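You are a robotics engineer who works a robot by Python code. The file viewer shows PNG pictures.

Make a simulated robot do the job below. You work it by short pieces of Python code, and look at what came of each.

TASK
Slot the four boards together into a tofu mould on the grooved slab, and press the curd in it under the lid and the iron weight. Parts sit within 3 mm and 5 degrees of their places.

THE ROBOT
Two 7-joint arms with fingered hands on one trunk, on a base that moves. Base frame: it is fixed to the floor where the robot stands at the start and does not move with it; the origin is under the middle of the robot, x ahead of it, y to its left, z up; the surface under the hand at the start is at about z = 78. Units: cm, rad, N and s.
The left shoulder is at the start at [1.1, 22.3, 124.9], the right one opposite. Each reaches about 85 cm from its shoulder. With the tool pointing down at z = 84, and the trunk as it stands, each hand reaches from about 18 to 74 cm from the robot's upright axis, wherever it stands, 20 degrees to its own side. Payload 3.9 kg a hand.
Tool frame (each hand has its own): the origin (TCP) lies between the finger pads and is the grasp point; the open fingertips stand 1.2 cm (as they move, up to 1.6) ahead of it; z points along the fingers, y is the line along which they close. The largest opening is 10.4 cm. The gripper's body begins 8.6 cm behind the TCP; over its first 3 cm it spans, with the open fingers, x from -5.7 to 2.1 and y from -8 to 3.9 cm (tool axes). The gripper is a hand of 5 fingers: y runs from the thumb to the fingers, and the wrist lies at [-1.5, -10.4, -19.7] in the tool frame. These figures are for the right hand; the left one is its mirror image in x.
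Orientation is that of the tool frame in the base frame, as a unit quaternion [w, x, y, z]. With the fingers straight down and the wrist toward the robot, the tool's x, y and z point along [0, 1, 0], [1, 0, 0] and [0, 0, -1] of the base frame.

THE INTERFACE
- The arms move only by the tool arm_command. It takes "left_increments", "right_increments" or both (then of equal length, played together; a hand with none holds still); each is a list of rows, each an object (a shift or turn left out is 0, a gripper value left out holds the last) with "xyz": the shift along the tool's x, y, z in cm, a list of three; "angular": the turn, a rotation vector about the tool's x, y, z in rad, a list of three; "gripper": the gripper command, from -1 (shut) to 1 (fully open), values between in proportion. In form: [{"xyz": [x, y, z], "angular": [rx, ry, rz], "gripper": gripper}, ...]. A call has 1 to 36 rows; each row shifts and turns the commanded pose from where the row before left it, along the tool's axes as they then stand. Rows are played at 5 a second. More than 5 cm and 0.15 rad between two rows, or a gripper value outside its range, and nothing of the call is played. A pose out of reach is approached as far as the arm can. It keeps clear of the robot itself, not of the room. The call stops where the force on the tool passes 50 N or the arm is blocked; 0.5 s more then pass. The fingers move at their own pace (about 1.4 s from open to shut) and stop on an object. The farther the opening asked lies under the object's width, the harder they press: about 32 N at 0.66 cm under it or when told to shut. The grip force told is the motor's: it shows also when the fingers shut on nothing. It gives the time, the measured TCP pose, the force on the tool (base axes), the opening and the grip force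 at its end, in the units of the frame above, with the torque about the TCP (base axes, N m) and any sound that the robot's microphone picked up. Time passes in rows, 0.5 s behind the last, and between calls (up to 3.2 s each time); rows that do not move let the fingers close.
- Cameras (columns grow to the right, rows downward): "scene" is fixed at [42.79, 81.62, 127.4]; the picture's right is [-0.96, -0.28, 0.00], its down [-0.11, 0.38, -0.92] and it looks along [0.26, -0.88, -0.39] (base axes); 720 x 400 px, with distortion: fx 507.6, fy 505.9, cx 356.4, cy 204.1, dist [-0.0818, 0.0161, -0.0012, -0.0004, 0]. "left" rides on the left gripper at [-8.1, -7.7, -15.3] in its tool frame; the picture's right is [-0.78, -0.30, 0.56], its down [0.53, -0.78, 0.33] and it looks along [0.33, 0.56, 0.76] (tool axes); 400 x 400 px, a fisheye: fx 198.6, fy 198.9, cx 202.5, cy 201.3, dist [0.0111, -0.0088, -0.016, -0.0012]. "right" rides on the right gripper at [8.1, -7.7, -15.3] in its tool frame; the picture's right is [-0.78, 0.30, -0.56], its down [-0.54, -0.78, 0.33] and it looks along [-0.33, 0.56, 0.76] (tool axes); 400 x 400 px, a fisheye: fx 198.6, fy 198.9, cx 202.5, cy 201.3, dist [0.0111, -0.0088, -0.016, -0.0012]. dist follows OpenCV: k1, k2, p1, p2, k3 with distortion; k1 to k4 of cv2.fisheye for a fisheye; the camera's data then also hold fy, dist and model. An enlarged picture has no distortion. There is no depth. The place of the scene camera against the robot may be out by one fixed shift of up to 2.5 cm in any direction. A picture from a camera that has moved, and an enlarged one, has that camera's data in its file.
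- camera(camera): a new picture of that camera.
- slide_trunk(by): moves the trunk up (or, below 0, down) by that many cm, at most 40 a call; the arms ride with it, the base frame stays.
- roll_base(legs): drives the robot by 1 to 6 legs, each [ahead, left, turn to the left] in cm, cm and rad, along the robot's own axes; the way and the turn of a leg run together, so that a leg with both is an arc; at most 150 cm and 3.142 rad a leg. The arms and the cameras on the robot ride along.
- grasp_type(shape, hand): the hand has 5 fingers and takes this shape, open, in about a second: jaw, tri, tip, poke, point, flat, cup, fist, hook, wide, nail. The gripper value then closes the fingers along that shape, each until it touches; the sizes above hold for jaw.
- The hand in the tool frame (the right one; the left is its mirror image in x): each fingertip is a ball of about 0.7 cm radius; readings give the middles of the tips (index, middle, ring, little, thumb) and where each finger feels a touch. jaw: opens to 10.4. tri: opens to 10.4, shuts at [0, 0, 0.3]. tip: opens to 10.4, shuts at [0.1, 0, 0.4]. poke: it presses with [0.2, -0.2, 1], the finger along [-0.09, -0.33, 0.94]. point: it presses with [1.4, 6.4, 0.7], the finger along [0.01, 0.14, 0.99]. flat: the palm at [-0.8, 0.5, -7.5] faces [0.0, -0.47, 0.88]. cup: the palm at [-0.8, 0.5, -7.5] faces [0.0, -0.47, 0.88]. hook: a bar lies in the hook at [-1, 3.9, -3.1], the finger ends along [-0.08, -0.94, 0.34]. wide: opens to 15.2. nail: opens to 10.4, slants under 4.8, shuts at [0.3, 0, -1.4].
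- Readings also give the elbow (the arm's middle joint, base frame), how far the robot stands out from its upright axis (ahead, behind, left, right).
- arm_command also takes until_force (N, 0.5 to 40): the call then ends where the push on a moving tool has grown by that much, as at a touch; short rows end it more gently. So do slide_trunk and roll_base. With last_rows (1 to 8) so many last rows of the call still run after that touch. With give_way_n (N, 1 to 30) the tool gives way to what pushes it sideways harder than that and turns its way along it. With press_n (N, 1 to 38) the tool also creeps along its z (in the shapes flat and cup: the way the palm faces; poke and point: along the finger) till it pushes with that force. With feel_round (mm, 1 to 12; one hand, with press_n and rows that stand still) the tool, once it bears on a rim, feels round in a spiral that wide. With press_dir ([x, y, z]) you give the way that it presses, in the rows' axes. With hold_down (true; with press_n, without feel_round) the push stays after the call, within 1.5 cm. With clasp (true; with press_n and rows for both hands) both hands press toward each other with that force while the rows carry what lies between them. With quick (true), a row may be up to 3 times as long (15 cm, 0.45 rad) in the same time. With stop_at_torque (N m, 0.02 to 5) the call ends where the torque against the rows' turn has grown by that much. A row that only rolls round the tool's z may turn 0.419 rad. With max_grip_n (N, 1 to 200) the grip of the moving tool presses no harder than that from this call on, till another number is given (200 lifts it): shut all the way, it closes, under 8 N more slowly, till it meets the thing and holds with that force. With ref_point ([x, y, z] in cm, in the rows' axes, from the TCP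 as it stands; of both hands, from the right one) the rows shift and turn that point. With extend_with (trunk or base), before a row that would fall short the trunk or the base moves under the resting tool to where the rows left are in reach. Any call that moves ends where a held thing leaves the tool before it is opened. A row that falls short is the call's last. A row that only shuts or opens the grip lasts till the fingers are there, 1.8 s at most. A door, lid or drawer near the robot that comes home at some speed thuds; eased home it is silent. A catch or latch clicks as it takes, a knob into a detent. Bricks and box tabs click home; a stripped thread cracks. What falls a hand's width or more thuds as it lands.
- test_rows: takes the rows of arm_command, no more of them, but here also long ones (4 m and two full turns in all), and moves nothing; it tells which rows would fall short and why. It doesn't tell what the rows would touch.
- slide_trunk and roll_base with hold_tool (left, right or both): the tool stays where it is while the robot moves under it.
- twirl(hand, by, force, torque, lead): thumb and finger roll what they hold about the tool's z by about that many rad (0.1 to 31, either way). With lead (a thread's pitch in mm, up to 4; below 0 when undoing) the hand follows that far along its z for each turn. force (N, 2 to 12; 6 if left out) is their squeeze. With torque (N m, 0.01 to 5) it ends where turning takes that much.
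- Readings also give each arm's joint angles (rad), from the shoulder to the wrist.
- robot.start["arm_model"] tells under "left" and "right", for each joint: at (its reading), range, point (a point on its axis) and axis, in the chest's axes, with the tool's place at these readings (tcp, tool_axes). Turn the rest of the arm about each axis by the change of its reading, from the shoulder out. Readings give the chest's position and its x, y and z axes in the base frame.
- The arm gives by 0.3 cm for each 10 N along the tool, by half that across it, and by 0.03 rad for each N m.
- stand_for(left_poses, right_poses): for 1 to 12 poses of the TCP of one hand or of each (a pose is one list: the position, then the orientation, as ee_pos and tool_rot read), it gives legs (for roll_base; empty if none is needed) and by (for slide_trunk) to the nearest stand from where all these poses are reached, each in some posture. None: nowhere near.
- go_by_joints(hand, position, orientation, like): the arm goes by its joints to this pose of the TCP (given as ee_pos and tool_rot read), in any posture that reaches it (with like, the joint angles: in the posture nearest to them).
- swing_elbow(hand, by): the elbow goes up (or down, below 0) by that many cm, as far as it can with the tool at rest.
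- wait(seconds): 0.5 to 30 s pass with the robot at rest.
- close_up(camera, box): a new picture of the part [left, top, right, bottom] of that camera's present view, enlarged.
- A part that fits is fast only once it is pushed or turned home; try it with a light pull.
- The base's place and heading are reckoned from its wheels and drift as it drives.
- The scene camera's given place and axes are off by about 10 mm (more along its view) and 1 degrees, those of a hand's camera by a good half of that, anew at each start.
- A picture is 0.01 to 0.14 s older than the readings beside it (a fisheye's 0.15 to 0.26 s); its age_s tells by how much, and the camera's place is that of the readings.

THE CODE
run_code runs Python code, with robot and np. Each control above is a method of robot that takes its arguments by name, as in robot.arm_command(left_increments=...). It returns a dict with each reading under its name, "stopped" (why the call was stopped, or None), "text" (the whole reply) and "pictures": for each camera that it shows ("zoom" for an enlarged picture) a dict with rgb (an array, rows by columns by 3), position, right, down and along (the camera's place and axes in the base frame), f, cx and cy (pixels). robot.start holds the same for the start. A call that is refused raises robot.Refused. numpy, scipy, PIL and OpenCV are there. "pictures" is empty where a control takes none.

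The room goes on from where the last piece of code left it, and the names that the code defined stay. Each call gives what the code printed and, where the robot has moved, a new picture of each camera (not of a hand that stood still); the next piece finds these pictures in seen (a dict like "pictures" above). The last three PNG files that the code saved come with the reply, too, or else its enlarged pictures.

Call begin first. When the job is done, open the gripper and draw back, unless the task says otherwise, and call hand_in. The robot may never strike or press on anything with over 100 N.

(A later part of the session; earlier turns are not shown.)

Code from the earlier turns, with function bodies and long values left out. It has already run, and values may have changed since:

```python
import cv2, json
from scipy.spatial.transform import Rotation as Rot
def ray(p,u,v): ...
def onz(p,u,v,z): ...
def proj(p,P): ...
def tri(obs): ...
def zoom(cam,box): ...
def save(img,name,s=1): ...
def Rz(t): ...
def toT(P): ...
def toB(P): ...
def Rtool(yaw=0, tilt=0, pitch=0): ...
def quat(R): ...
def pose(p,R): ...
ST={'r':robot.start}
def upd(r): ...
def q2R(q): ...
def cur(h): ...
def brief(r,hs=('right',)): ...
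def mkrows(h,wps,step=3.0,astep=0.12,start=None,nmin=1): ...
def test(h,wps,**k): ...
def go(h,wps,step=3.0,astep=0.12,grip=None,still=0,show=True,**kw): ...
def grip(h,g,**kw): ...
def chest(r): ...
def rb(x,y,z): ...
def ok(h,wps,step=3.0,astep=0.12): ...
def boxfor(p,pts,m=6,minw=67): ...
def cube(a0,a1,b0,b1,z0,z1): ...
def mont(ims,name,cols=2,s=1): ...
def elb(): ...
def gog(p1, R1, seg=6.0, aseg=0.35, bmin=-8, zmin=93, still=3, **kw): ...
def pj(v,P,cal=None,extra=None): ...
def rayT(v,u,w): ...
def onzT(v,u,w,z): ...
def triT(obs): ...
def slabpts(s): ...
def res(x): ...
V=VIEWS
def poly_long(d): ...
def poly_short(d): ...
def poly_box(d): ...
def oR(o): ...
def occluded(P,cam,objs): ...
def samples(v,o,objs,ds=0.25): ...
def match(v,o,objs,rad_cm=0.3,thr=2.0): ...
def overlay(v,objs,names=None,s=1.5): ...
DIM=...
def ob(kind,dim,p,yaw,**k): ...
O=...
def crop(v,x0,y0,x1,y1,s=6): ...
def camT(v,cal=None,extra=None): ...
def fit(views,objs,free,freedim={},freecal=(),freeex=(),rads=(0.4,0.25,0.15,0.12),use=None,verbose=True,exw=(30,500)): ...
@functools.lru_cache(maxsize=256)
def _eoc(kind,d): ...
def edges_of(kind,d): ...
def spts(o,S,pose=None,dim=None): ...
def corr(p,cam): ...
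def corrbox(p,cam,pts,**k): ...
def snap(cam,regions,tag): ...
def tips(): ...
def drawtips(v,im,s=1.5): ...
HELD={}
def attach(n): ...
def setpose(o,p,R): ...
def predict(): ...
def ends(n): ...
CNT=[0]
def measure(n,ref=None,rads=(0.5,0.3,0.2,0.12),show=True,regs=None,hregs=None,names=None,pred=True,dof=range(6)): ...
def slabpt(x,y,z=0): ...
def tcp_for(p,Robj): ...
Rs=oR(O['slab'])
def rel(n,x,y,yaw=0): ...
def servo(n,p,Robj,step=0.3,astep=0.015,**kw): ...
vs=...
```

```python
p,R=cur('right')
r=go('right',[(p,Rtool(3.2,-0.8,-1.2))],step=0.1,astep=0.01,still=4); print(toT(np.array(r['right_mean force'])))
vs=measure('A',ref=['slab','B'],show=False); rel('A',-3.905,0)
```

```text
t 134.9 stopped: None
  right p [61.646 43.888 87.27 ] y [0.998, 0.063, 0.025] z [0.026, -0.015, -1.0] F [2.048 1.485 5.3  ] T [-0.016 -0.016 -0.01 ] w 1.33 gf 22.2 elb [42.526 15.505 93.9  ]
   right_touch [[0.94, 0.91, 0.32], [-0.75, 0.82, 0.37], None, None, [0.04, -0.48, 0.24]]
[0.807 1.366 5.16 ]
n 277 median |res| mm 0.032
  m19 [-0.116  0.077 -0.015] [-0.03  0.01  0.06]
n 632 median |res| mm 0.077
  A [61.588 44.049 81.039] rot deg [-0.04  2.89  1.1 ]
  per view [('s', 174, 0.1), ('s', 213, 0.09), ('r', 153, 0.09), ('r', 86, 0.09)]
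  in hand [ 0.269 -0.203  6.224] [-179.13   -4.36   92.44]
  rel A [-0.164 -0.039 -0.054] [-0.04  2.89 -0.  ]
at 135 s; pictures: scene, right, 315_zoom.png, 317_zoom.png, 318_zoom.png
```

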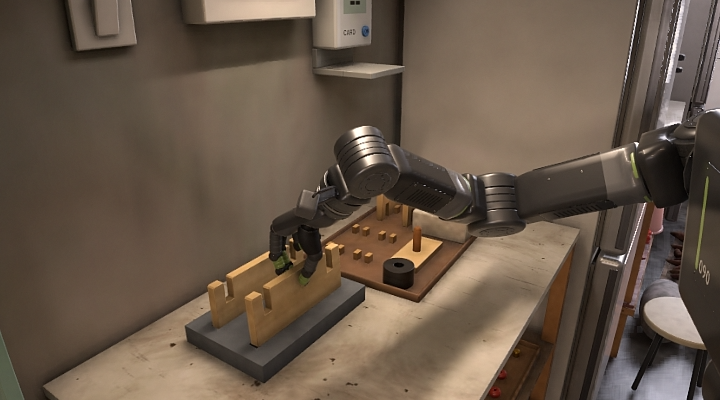

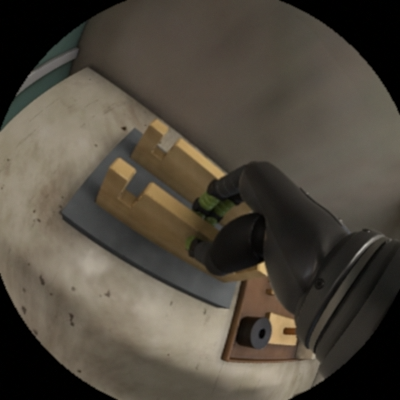

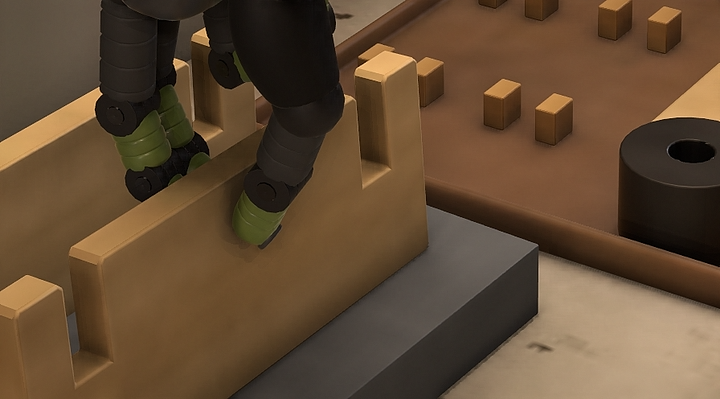

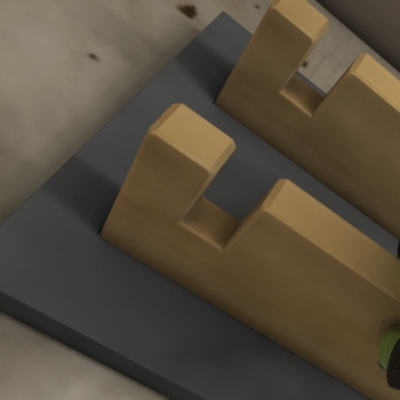

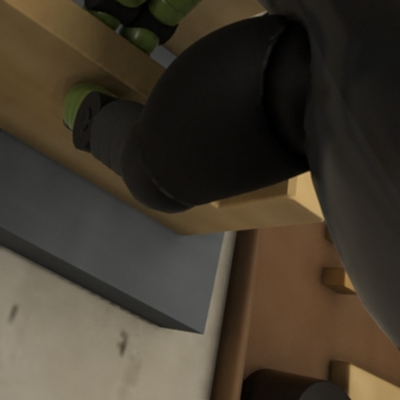

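```python
for it in range(3):
    p,R=cur('right')
    r=go('right',[(p+[0,-0.02,0.08],R)],step=0.04,still=4,show=False); F=toT(np.array(r['right_mean force'])); print(cur('right')[0],F)
    vs=measure('A',ref=['slab','B'],show=False); d,e=rel('A',-3.905,0)
    if d[0]>-0.08 or F[2]<0.3: break
mont([overlay(v,O,['A','slab'],s=1.3) for v in vs[:2]],'m.png',2)
```

```text
[61.609 43.804 87.3  ] [0.863 1.321 3.35 ]
n 251 median |res| mm 0.035
  m20 [-0.107  0.026 -0.041] [ 0.01  0.   -0.03]
n 676 median |res| mm 0.088
  A [61.549 43.921 81.066] rot deg [-0.01  1.69  1.41]
  per view [('s', 228, 0.16), ('s', 229, 0.11), ('r', 121, 0.09), ('r', 92, 0.08)]
  in hand [ 0.228 -0.191  6.228] [-179.07   -2.99   92.16]
  rel A [-0.205 -0.166 -0.027] [-0.01  1.69  0.3 ]
[61.657 43.819 87.31 ] [0.171 0.589 2.93 ]
n 261 median |res| mm 0.038
  m21 [ 0.061  0.023 -0.067] [0.04 0.   0.06]
n 691 median |res| mm 0.09
  A [61.563 43.923 81.069] rot deg [-0.04  1.71  1.41]
  per view [('s', 244, 0.15), ('s', 240, 0.11), ('r', 118, 0.11), ('r', 83, 0.08)]
  in hand [ 0.22  -0.207  6.235] [-179.08   -2.85   92.25]
  rel A [-0.191 -0.164 -0.024] [-0.04  1.71  0.3 ]
[61.639 43.844 87.31 ] [0.019 0.604 2.27 ]
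n 268 median |res| mm 0.039
  m22 [ 0.075  0.038 -0.066] [0.02 0.   0.01]
n 686 median |res| mm 0.075
  A [61.551 43.919 81.06 ] rot deg [-0.01  1.77  1.39]
  per view [('s', 209, 0.11), ('s', 223, 0.1), ('r', 164, 0.07), ('r', 84, 0.09)]
  in hand [ 0.18  -0.21   6.245] [-179.14   -2.97   92.27]
  rel A [-0.203 -0.168 -0.033] [-0.01  1.77  0.28]
at 139 s; pictures: scene, m.png
```

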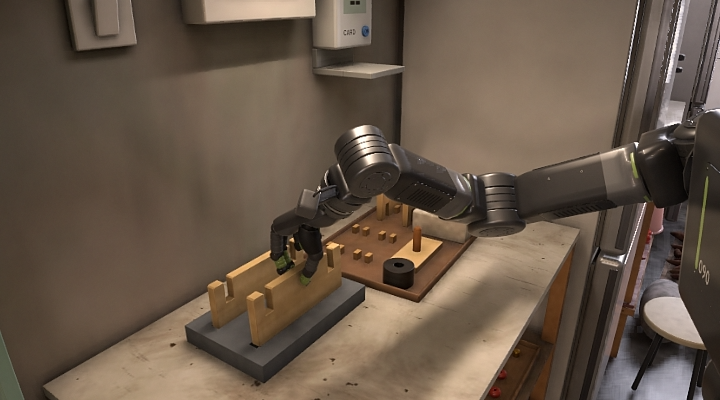

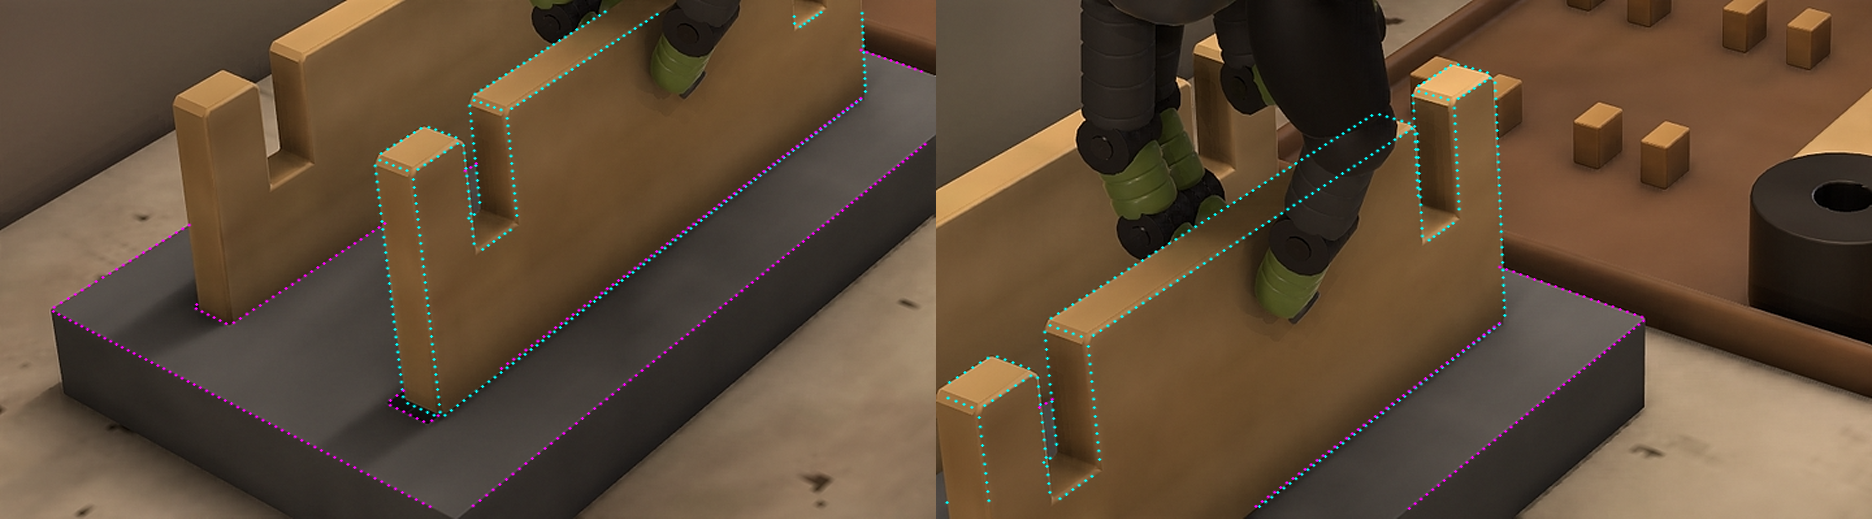

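```python
p,R=cur('right')
r=go('right',[(p+[0.05,0.05,0.15],R),(p+[0.2,0.18,0.15],R)],step=0.04,still=4,show=False); F=toT(np.array(r['right_mean force'])); print(cur('right')[0],F)
vs=measure('A',ref=['slab','B'],show=False); d,e=rel('A',-3.905,0)
mont([overlay(v,O,['A','slab'],s=1.3) for v in vs[:2]],'m.png',2)
```

```text
[61.829 43.873 87.39 ] [-0.172  0.313 -1.15 ]
n 319 median |res| mm 0.032
  m23 [-0.079 -0.004 -0.119] [0.07 0.05 0.09]
n 711 median |res| mm 0.093
  A [61.905 44.07  81.111] rot deg [-0.33  0.89  2.06]
  per view [('s', 261, 0.11), ('s', 251, 0.07), ('r', 122, 0.11), ('r', 71, 0.15)]
  in hand [ 0.301 -0.05   6.276] [-179.37   -2.18   91.6 ]
  rel A [ 0.154 -0.023  0.018] [-0.33  0.89  0.96]
at 142 s; pictures: scene, right, m.png
```

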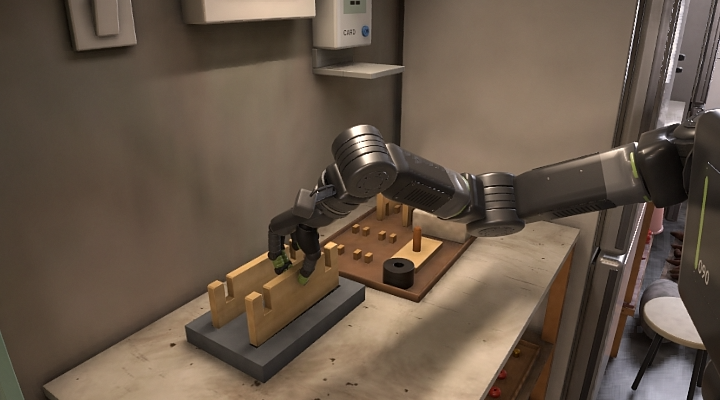

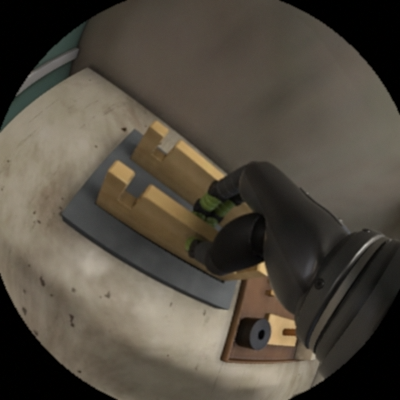

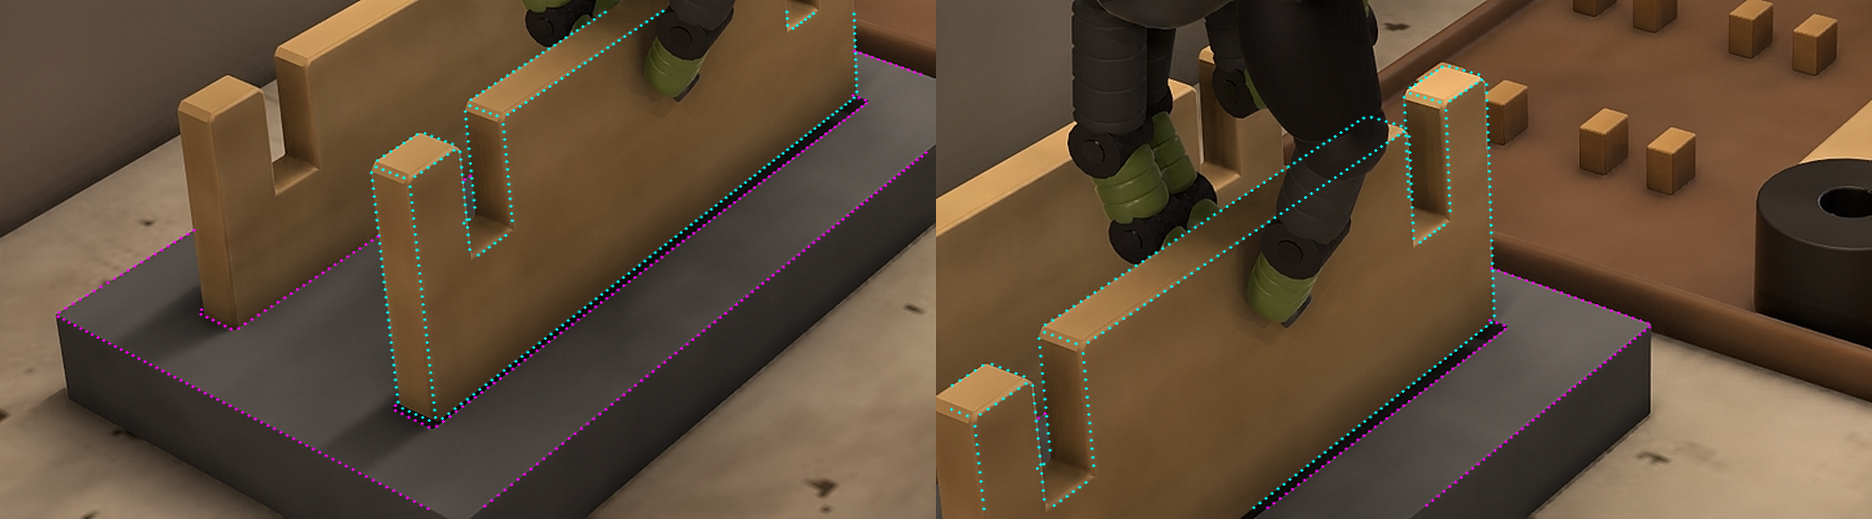

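```python
o=O['A']; Rn=Rs@Rot.from_euler('x',-1.3,degrees=True).as_matrix()@Rs.T@oR(o)
r=servo('A',o['pose'][:3]+[0,-0.03,-0.25],Rn,step=0.05,astep=0.006,until_force=4); print(r.get('right_mean force'))
vs=measure('A',ref=['slab','B'],show=False); d,e=rel('A',-3.905,0)
mont([overlay(v,O,['A','slab'],s=1.3) for v in vs[:2]],'m.png',2)
```

```text
t 144.3 stopped: None
  right p [61.816 44.047 87.08 ] y [0.998, 0.063, 0.017] z [0.02, -0.035, -0.999] F [-0.376  0.196 -1.2  ] T [ 0.019  0.006 -0.09 ] w 1.33 gf 22.1 elb [42.784 16.415 94.24 ]
   right_touch [[0.9, 0.88, 0.26], [-0.92, 0.79, 0.24], None, None, [0.03, -0.6, 0.22]]
[-0.06, 0.28, -0.93]
n 309 median |res| mm 0.077
  m24 [-0.011  0.066 -0.118] [ 0.02 -0.03  0.12]
n 588 median |res| mm 0.114
  A [61.791 44.064 80.842] rot deg [-1.78  1.66  1.59]
  per view [('s', 175, 0.14), ('s', 225, 0.11), ('r', 101, 0.17), ('r', 81, 0.25)]
  in hand [ 0.245 -0.131  6.232] [-179.73   -2.72   91.94]
  rel A [ 0.04  -0.028 -0.251] [-1.78  1.66  0.48]
at 144 s; pictures: scene, m.png
```

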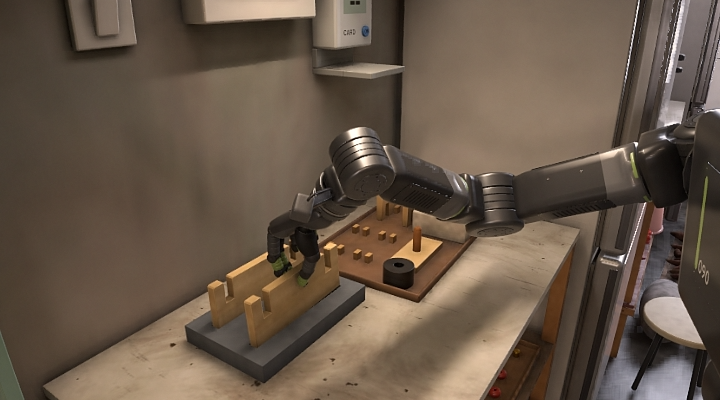

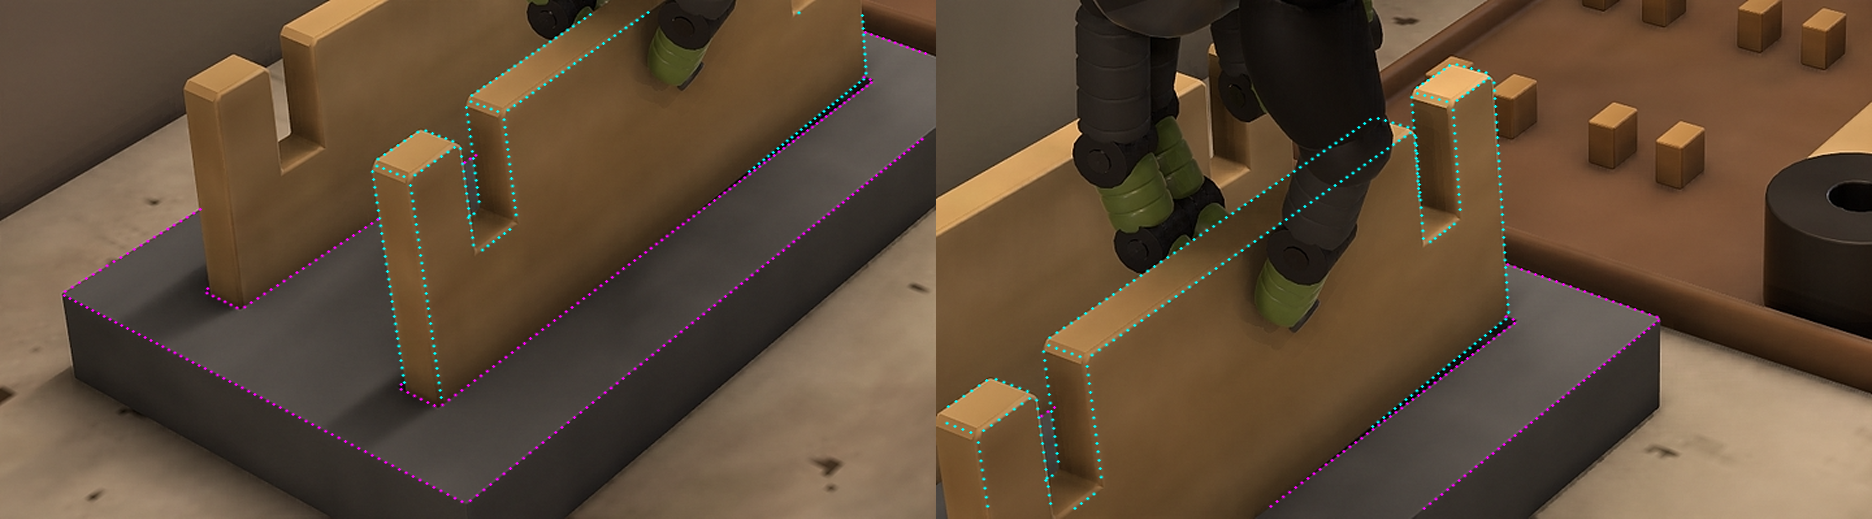

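```python
r=servo('A',slabpt(-3.905,0.02,-0.9),Rs@Rot.from_euler('y',0.7,degrees=True).as_matrix(),step=0.06,astep=0.005,until_force=4); print(r.get('right_mean force'))
vs=measure('A',ref=['slab','B'],show=False); d,e=rel('A',-3.905,0)
mont([overlay(v,O,['A','slab'],s=1.3) for v in vs[:2]],'m.png',2)
```

```text
t 147.5 stopped: None
  right p [61.718 43.89  86.67 ] y [0.998, 0.049, 0.029] z [0.029, -0.011, -1.0] F [ 0.652 -0.738  0.2  ] T [-0.007 -0.013  0.01 ] w 1.28 gf 21.9 elb [42.64  15.741 93.46 ]
   right_touch [[0.89, 0.75, 0.25], [-0.87, 0.85, 0.31], None, None, [-0.02, -0.62, 0.2]]
[0.45, -0.14, -0.28]
n 300 median |res| mm 0.071
  m25 [ 0.005 -0.036 -0.002] [0.06 0.11 0.04]
n 558 median |res| mm 0.071
  A [61.761 44.116 80.27 ] rot deg [0.01 0.61 1.36]
  per view [('s', 178, 0.1), ('s', 211, 0.1), ('r', 109, 0.07), ('r', 54, 0.08)]
  in hand [ 0.3   -0.129  6.395] [-179.34   -2.26   91.42]
  rel A [ 0.011  0.025 -0.823] [0.01 0.61 0.26]
at 148 s; pictures: scene, right, m.png
```

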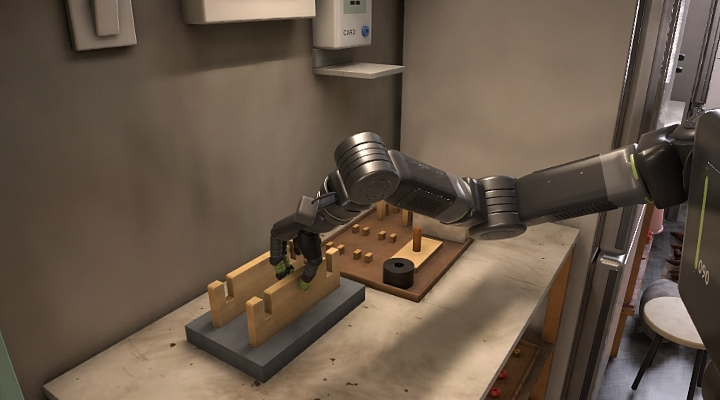

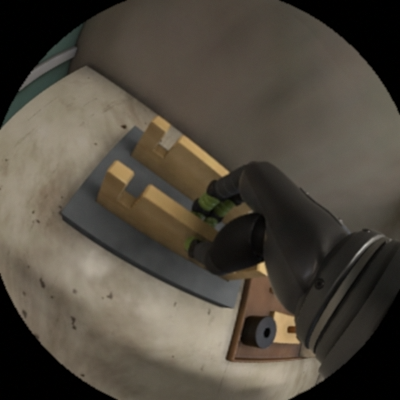

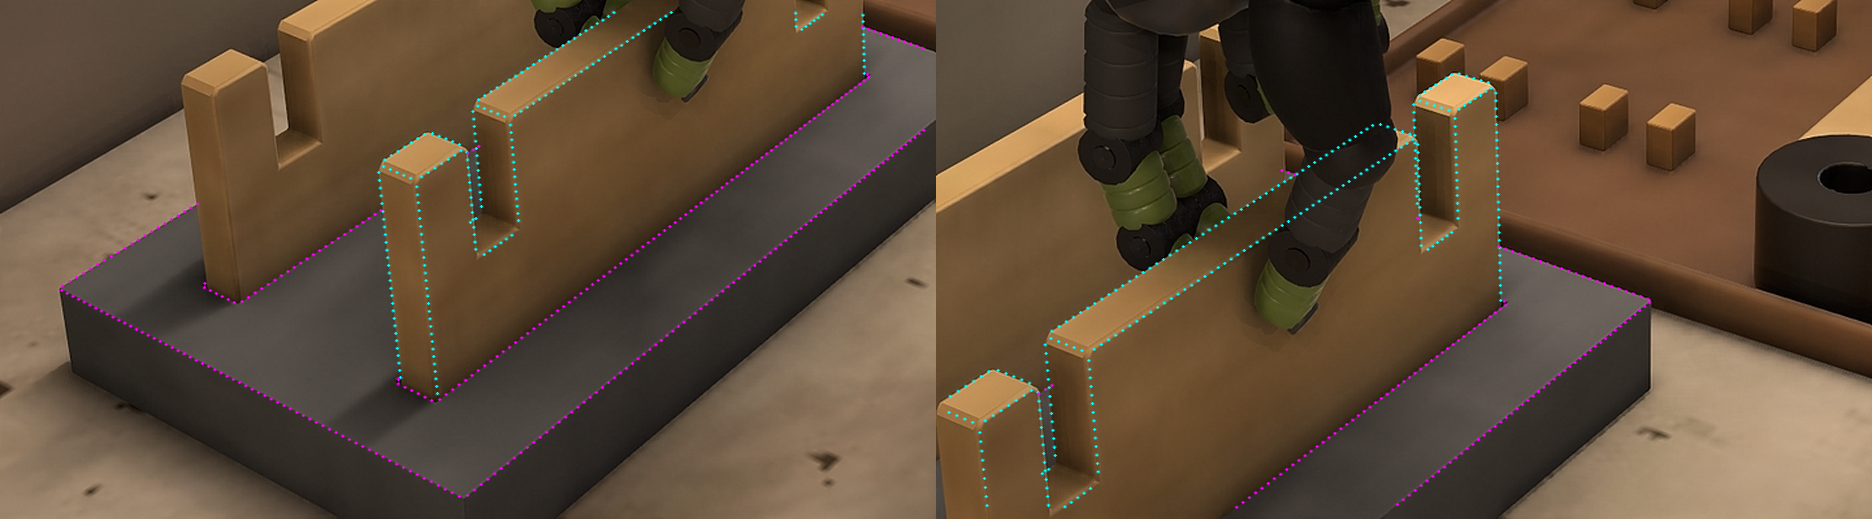

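```python
r=grip('right',-0.62); r=grip('right',-0.4)
HELD.clear()
p,R=cur('right')
r=go('right',[(p+[0,0,4.5],R)],step=0.8,still=3,until_force=4)
gog([63,36,93],Rtool(0))
CNT[0]+=1; tag='m%d'%CNT[0]
rg=[[slabpt(x,y,z) for x in(-5,5) for y in(3,11) for z in(0,7)],[slabpt(x,y,z) for x in(-5,5) for y in(-3,-11) for z in(0,7)]]
_,a=snap('scene',rg,tag); _,b=snap('right',rg,tag); VAB=a+b
fit(VAB,O,{'A':range(6),'B':range(6),'slab':[0,1,5]},freeex=[tag],rads=(0.3,0.2,0.12),exw=(15,300)); Rs=oR(O['slab'])
rel('A',-3.905,0); rel('B',3.905,0)
def show(vs,names=None,name='m.png',k=2):
    ims=[overlay(v,O,names,s=1.35) if names!=[] else cv2.resize(v['rgb'].astype(np.uint8),None,fx=1.35,fy=1.35,interpolation=cv2.INTER_CUBIC) for v in vs]
    top=np.hstack(ims[:k]); L=[top]+([np.hstack(ims[k:])] if len(ims)>k else []); mont(L,name,1,min(1,1950/max(x.shape[1] for x in L)))
show(VAB,['A','B','slab'])
```

```text
t 148.7 stopped: None
  right p [61.699 43.884 86.69 ] y [0.998, 0.049, 0.029] z [0.029, -0.011, -1.0] F [-0.115  0.698  0.6  ] T [ 0.006 -0.019  0.   ] w 1.76 gf 0.1 elb [42.64  15.741 93.46 ]
t 150.0 stopped: None
  right p [61.709 43.887 86.69 ] y [0.998, 0.049, 0.029] z [0.029, -0.011, -1.0] F [-0.477 -0.15  -0.2  ] T [-0.034  0.073  0.02 ] w 2.89 gf 0.0 elb [42.64  15.741 93.46 ]
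t 152.6 stopped: None
  right p [61.728 43.893 91.02 ] y [0.998, 0.049, 0.029] z [0.029, -0.011, -1.0] F [ 0.316 -0.005  0.2  ] T [ 0.003 -0.01   0.02 ] w 2.89 gf 0.0 elb [43.59  16.355 95.76 ]
t 154.5 stopped: None
  right p [63.167 36.169 92.78 ] y [1.0, -0.001, 0.0] z [0.0, 0.0, -1.0] F [ 0.03  -0.095 -0.8  ] T [-0.032  0.001 -0.02 ] w 2.89 gf 0.1 elb [43.27  10.948 96.12 ]
n 1598 median |res| mm 0.069
  A [61.847 44.03  80.212] rot deg [-0.12 -0.19  1.24]
  B [69.644 44.197 80.21 ] rot deg [-0.07  0.15  1.29]
  slab [65.708 44.071 81.093] rot deg [0.   0.   1.15]
  m26 [-0.002 -0.136 -0.048] [-0.14  0.14  0.03]
  rel A [ 0.044  0.037 -0.881] [-0.12 -0.19  0.09]
  rel B [ 0.033  0.047 -0.883] [-0.07  0.15  0.14]
at 155 s; pictures: scene, right, m.png
```

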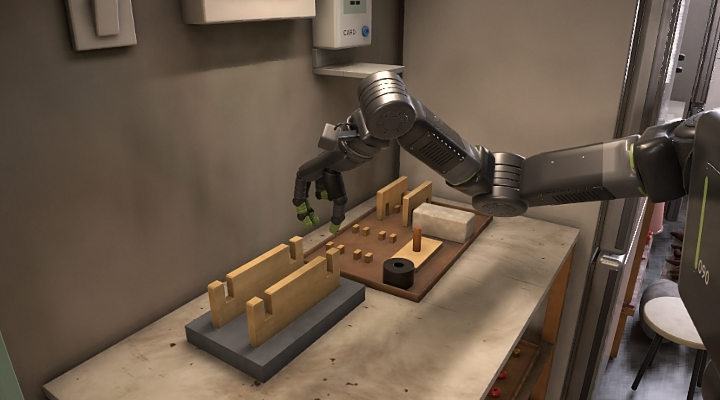

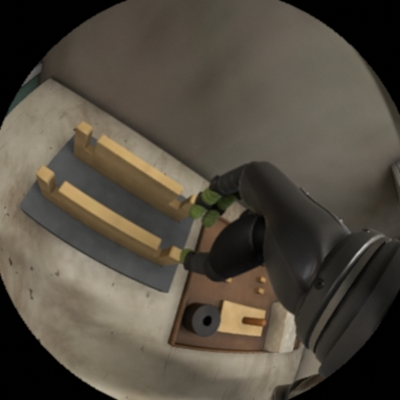

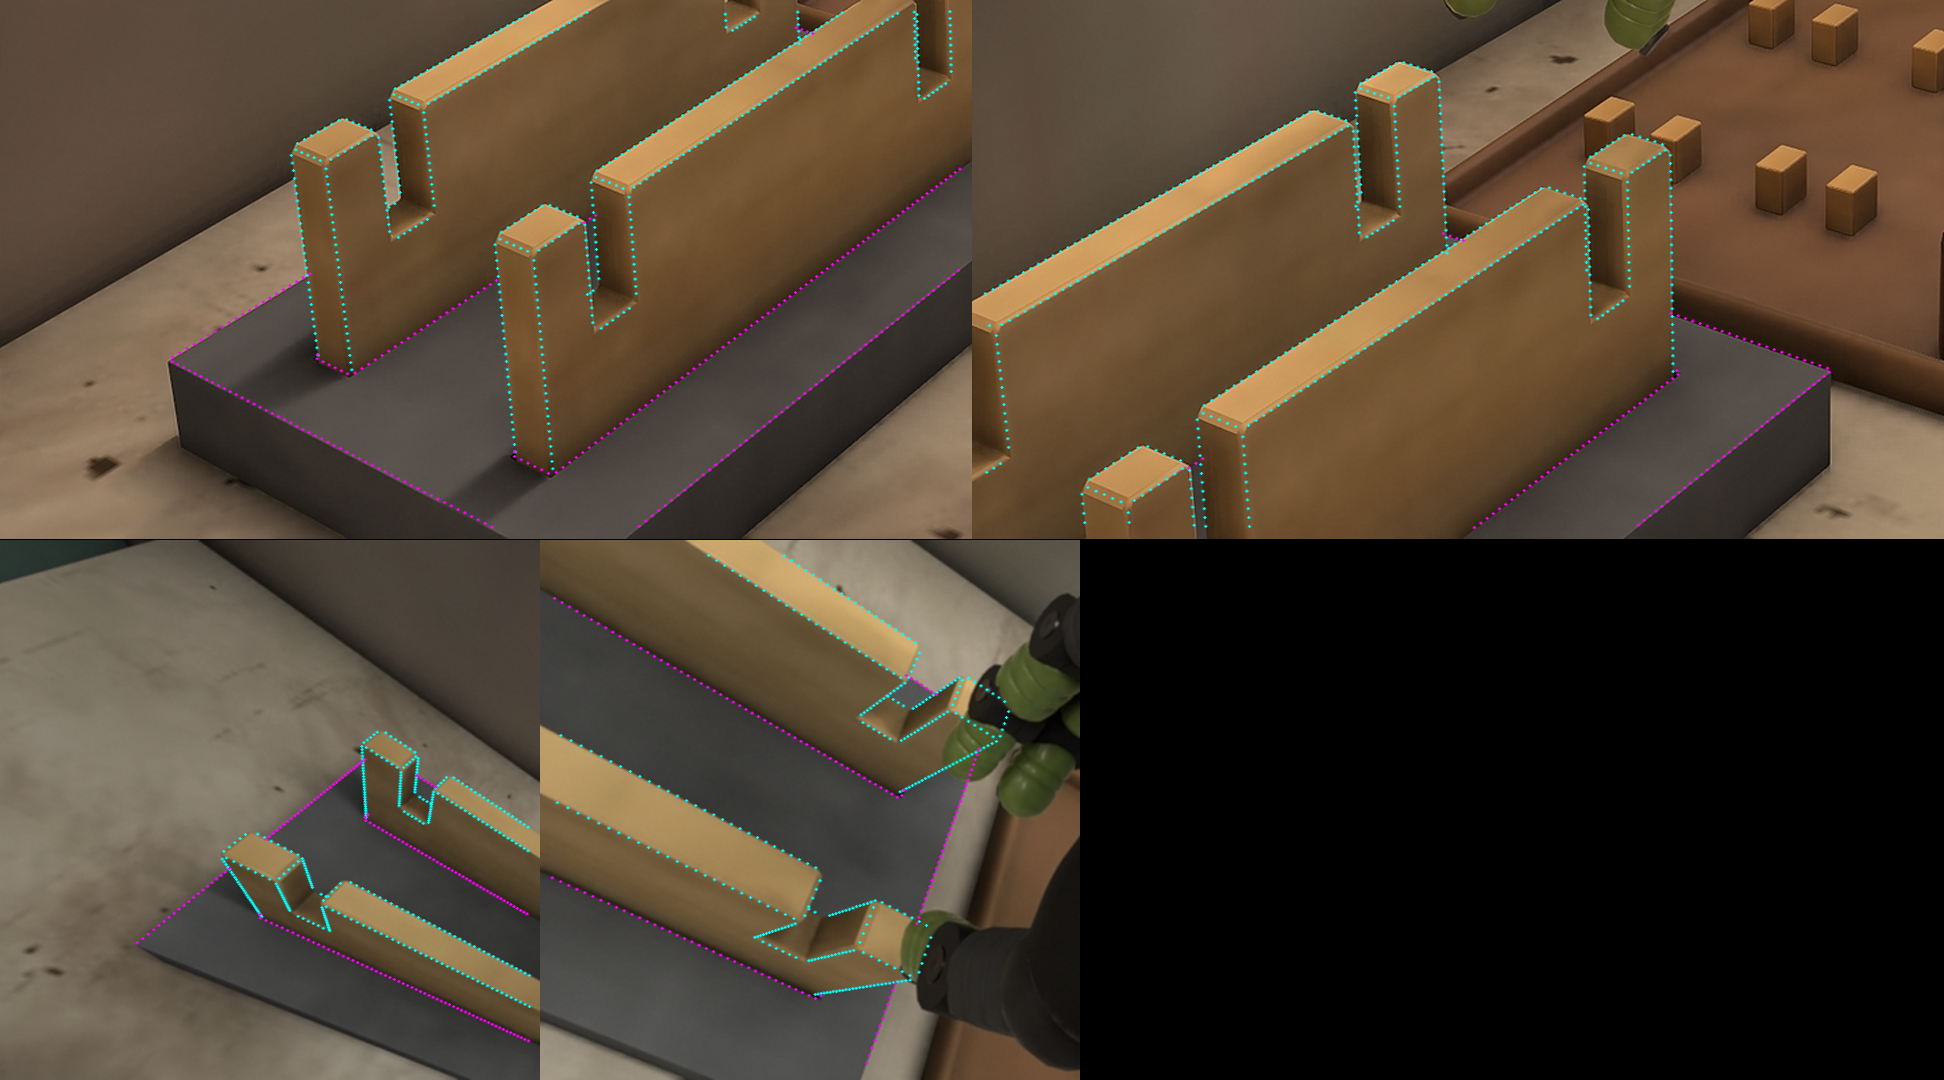

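```python
O['slab']['pose'][:]=[65.655,44.166,81.093,0,0,np.radians(1.11)]; Rs=oR(O['slab'])
fit(VAB[2:],O,{},freeex=[tag],use=['slab'],rads=(0.3,0.2,0.12),exw=(15,300))
fit(VAB,O,{'A':range(6),'B':range(6)},rads=(0.3,0.2,0.12)); rel('A',-3.905,0); rel('B',3.905,0)
for tl in (0,-10,-20):
    print(tl,ok('right',[([64,36,96],Rtool(45,tl)),([65.5,40,96],Rtool(91,tl)),([65.5,51.4,95],Rtool(91,tl)),([65.5,51.4,86.5],Rtool(91,tl))]),
      ok('right',[([66,10,92],Rtool(3.8,tl)),([73.9,-3.4,89],Rtool(3.8,tl)),([73.9,-3.4,84.2],Rtool(3.8,tl))]))
gog([64,18,92],Rtool(3.8,-20)); gog([63,-3,91],Rtool(3.8,-20),bmin=-10)
CNT[0]+=1; tag='m%d'%CNT[0]
rg=[cube(66,75,-4,3.5,78.7,86),cube(66,75,-11,-3,78.7,86)]
_,a=snap('scene',rg[:1],tag); _,b=snap('right',rg+[cube(52,65,-2,5,79,84)],tag); VCD=a+b
show(VCD,['C','D','curd'],k=1)
```

```text
n 284 median |res| mm 0.068
  m26 [-0.058 -0.078 -0.071] [-0.01  0.13  0.02]
n 1275 median |res| mm 0.074
  A [61.798 44.096 80.265] rot deg [-0.08 -0.29  1.29]
  B [69.586 44.267 80.261] rot deg [0.01 0.01 1.36]
  rel A [ 0.047  0.004 -0.828] [-0.08 -0.29  0.18]
  rel B [ 0.027  0.025 -0.832] [0.01 0.01 0.25]
0 True True
-10 True True
-20 True True
t 158.8 stopped: None
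  right p [63.933 17.746 92.39 ] y [0.998, 0.07, -0.002] z [0.023, -0.342, -0.94] F [-0.065 -0.125  0.2  ] T [-0.007 -0.013  0.04 ] w 2.89 gf 0.0 elb [39.771 -1.332 98.02 ]
t 164.2 stopped: None
  right p [62.979 -3.074 91.02 ] y [0.998, 0.066, 0.003] z [0.025, -0.337, -0.941] F [ 0.597 -0.231  0.5  ] T [0. 0. 0.] w 2.88 gf 0.0 elb [ 28.191 -12.69   98.18 ]
at 164 s; pictures: scene, right, m.png
```

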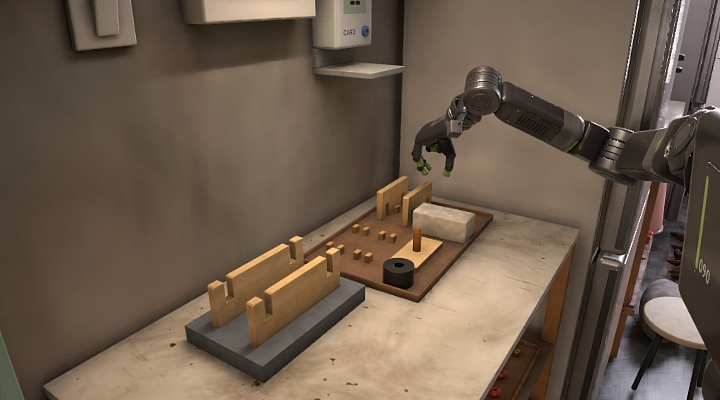

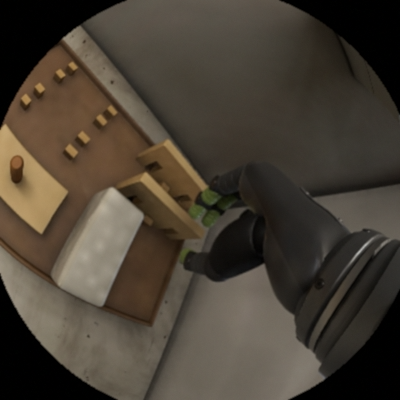

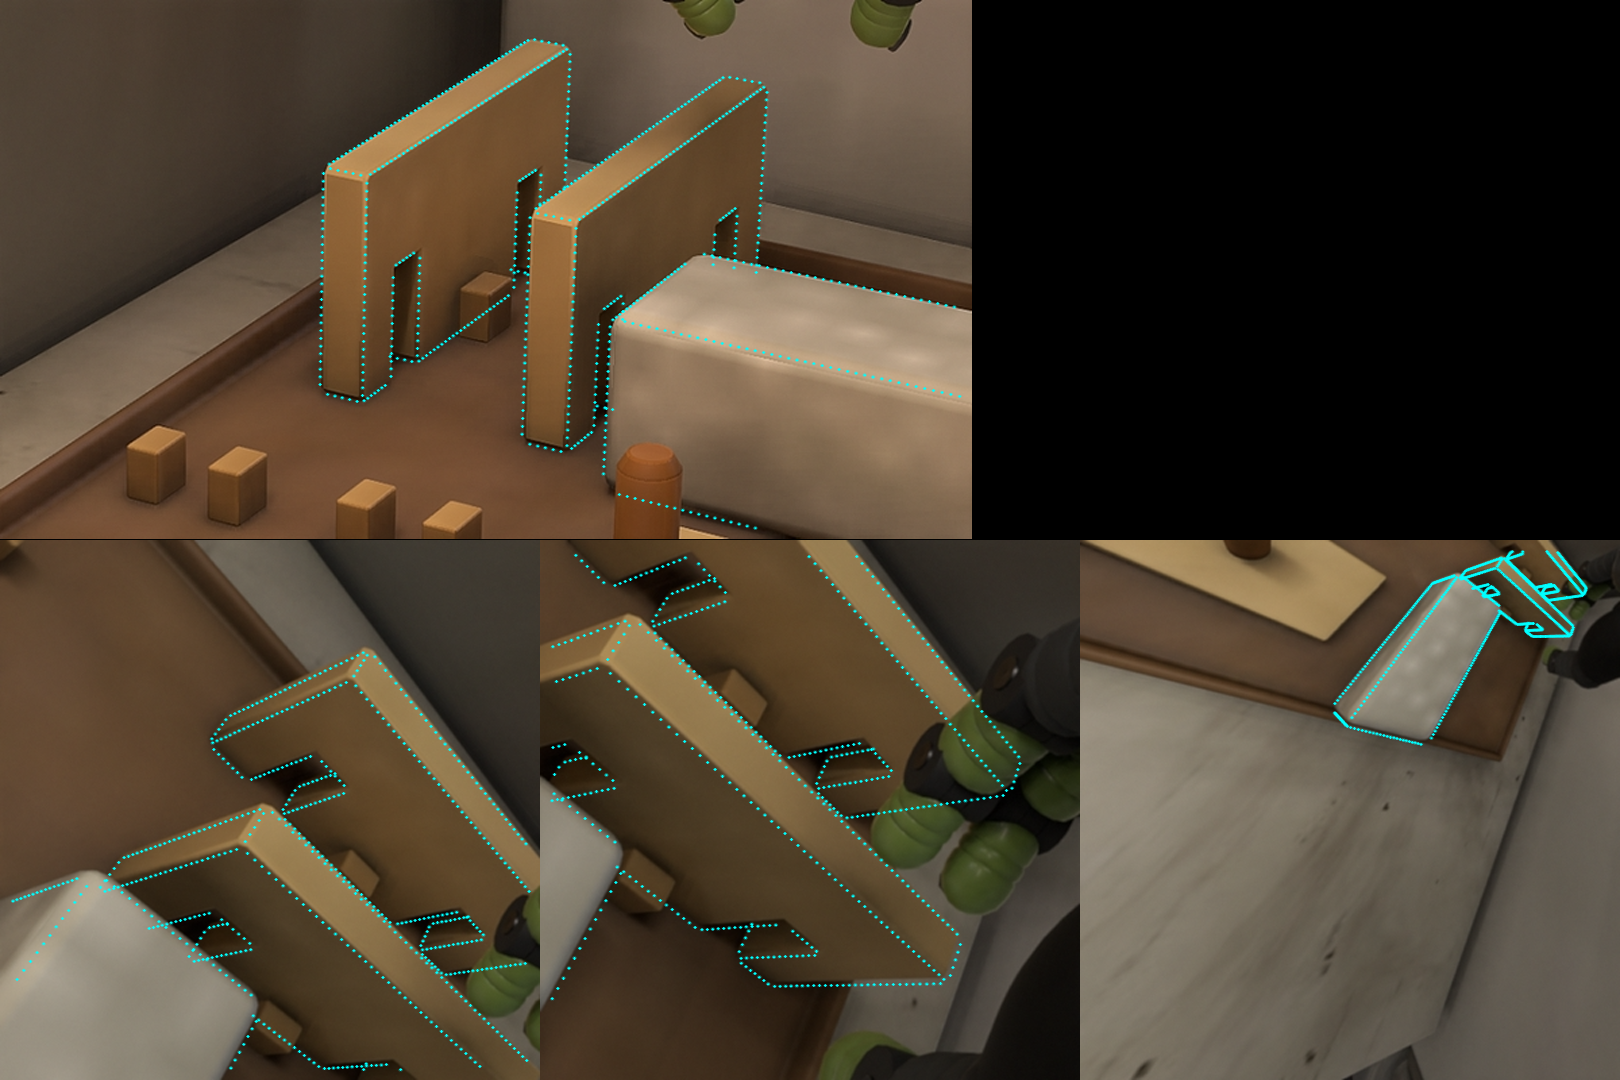

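```python
DIM['short'][5]=7.8
fit(VCD[:3],O,{},freeex=[tag],use=['C','D'],rads=(0.3,0.2,0.12),exw=(15,300))
fit(VCD[:3]+[V[i] for i in (12,14,21,22,24)],O,{'C':[0,1,5],'D':[0,1,5]},{'short':range(6)},rads=(0.25,0.15,0.12))
pC=O['C']['pose'][:3].copy(); yC=np.degrees(O['C']['pose'][5])
r=go('right',[([pC[0],pC[1],88.3],Rtool(yC,-10))],step=1.0,astep=0.04,still=2)
r=go('right',[([pC[0],pC[1],84.3],Rtool(yC,-10))],step=0.5,until_force=4,still=2)
p,o=snap('scene',[cube(64,71,-8,0,82,90)],'t'); p2,o2=snap('right',[cube(63,71,-8,0,83,86)],'t')
mont([np.hstack([drawtips(v,overlay(v,O,['C']))[:598] for v in o+o2])],'m.png',1)
```

```text
n 1039 median |res| mm 0.121
  m27 [-0.093 -0.059 -0.017] [-0.31 -0.11  0.  ]
n 2127 median |res| mm 0.092
  C [67.325 -3.772 78.72 ] rot deg [0.   0.   3.73]
  D [73.828 -3.394 78.72 ] rot deg [0.   0.   3.64]
  short [12.953  1.476  7.037  1.555  3.62   7.811]
t 165.8 stopped: None
  right p [67.37  -3.766 88.44 ] y [0.998, 0.066, -0.001] z [0.011, -0.179, -0.984] F [ 0.391 -1.24  -0.9  ] T [0.041 0.002 0.   ] w 2.91 gf 0.1 elb [ 30.185 -10.268  96.06 ]
t 168.8 stopped: None
  right p [67.421 -3.792 84.5  ] y [0.998, 0.065, -0.002] z [0.009, -0.18, -0.984] F [ 0.06  -0.191  0.1  ] T [ 0.006 -0.019  0.04 ] w 2.91 gf 0.0 elb [ 29.086 -10.374  94.92 ]
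at 169 s; pictures: scene, right, m.png
```

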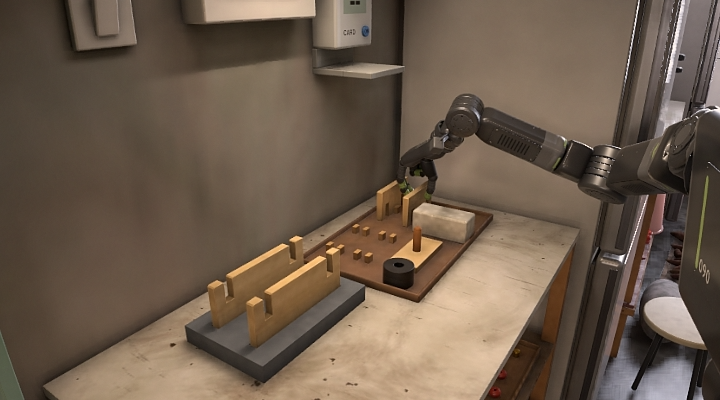

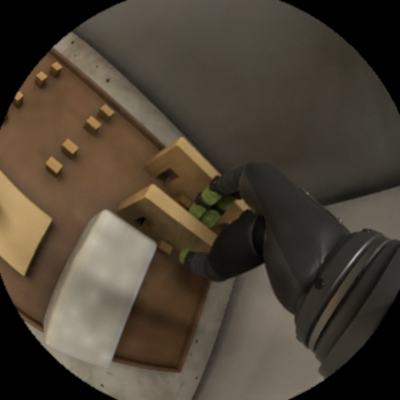

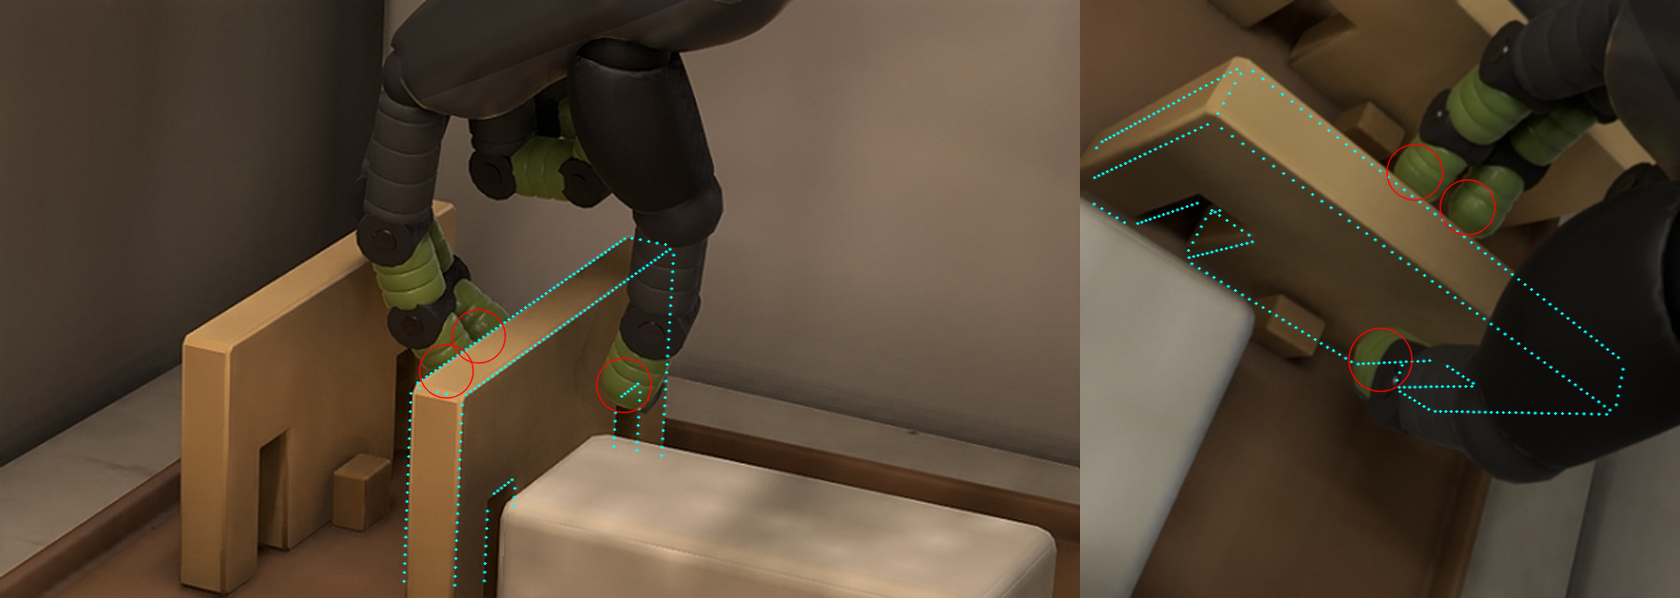

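```python
p,R=cur('right')
r=go('right',[(p+[0.05,0.03,-0.25],R)],step=0.15,still=2)
r=grip('right',-0.65); r=grip('right',-1,max_grip_n=28)
assert r['right_grip_width']>0.3 and r['right_grip_force']>10
attach('C'); p,R=cur('right')
r=go('right',[(p+[0,0,3.8],R)],step=0.6,still=3,until_force=6)
assert not r['stopped']
gog([66.5,16,89],R,step=1.5,bmin=-11)
vs=measure('C',ref=['lid'],regs=[cube(64,69,9,23,82,91)],hregs=[cube(62,69,17,24,82,91),cube(55,69,9,19,80,91)])
```

```text
t 169.7 stopped: None
  right p [67.328 -3.863 84.32 ] y [0.998, 0.065, -0.002] z [0.009, -0.18, -0.984] F [0.166 0.472 0.2  ] T [0.016 0.016 0.02 ] w 2.88 gf 0.0 elb [ 29.091 -10.456  94.83 ]
t 170.7 stopped: None
  right p [67.334 -3.882 84.34 ] y [0.998, 0.065, -0.002] z [0.009, -0.18, -0.984] F [ 0.371 -0.512  0.7  ] T [-0.007 -0.013  0.01 ] w 1.74 gf 0.0 elb [ 29.091 -10.456  94.83 ]
t 172.2 stopped: None
  right p [67.356 -3.886 84.33 ] y [0.998, 0.065, 0.0] z [0.012, -0.18, -0.984] F [1.079 0.235 0.2  ] T [-0.013 -0.025  0.01 ] w 0.65 gf 27.7 elb [ 29.091 -10.456  94.83 ]
   right_touch [[1.32, 0.56, 0.37], [-1.52, 0.54, 0.28], None, None, [-0.04, -0.75, 0.3]]
t 174.6 stopped: None
  right p [67.289 -3.907 87.98 ] y [0.998, 0.065, 0.0] z [0.012, -0.18, -0.984] F [ 0.156 -0.161 -0.5  ] T [-0.004 -0.022  0.03 ] w 0.55 gf 27.8 elb [ 29.912 -10.701  95.87 ]
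   right_touch [[1.03, 0.36, 0.31], [-0.82, 0.8, 0.4], None, None, [-0.17, -0.72, 0.18]]
t 181.6 stopped: None
  right p [66.721 15.92  89.2  ] y [0.998, 0.063, -0.001] z [0.011, -0.181, -0.983] F [-0.351 -0.216  0.   ] T [-0.026 -0.019 -0.01 ] w 0.81 gf 28.3 elb [37.594 -1.777 94.4  ]
   right_touch [[0.1, 0.66, 0.29], [-1.53, 0.64, 0.26], None, None, [-0.55, -0.78, 0.34]]
n 196 median |res| mm 0.083
  m28 [-0.028 -0.06   0.11 ] [0.47 0.27 0.02]
n 391 median |res| mm 0.097
  C [66.092 16.737 83.736] rot deg [2.27 3.74 7.52]
  per view [('s', 148, 0.27), ('r', 122, 0.06), ('r', 115, 0.09)]
  in hand [ 1.833 -0.573  5.218] [-167.28   -2.94   85.5 ]
at 182 s; pictures: scene, right, m28.png
```

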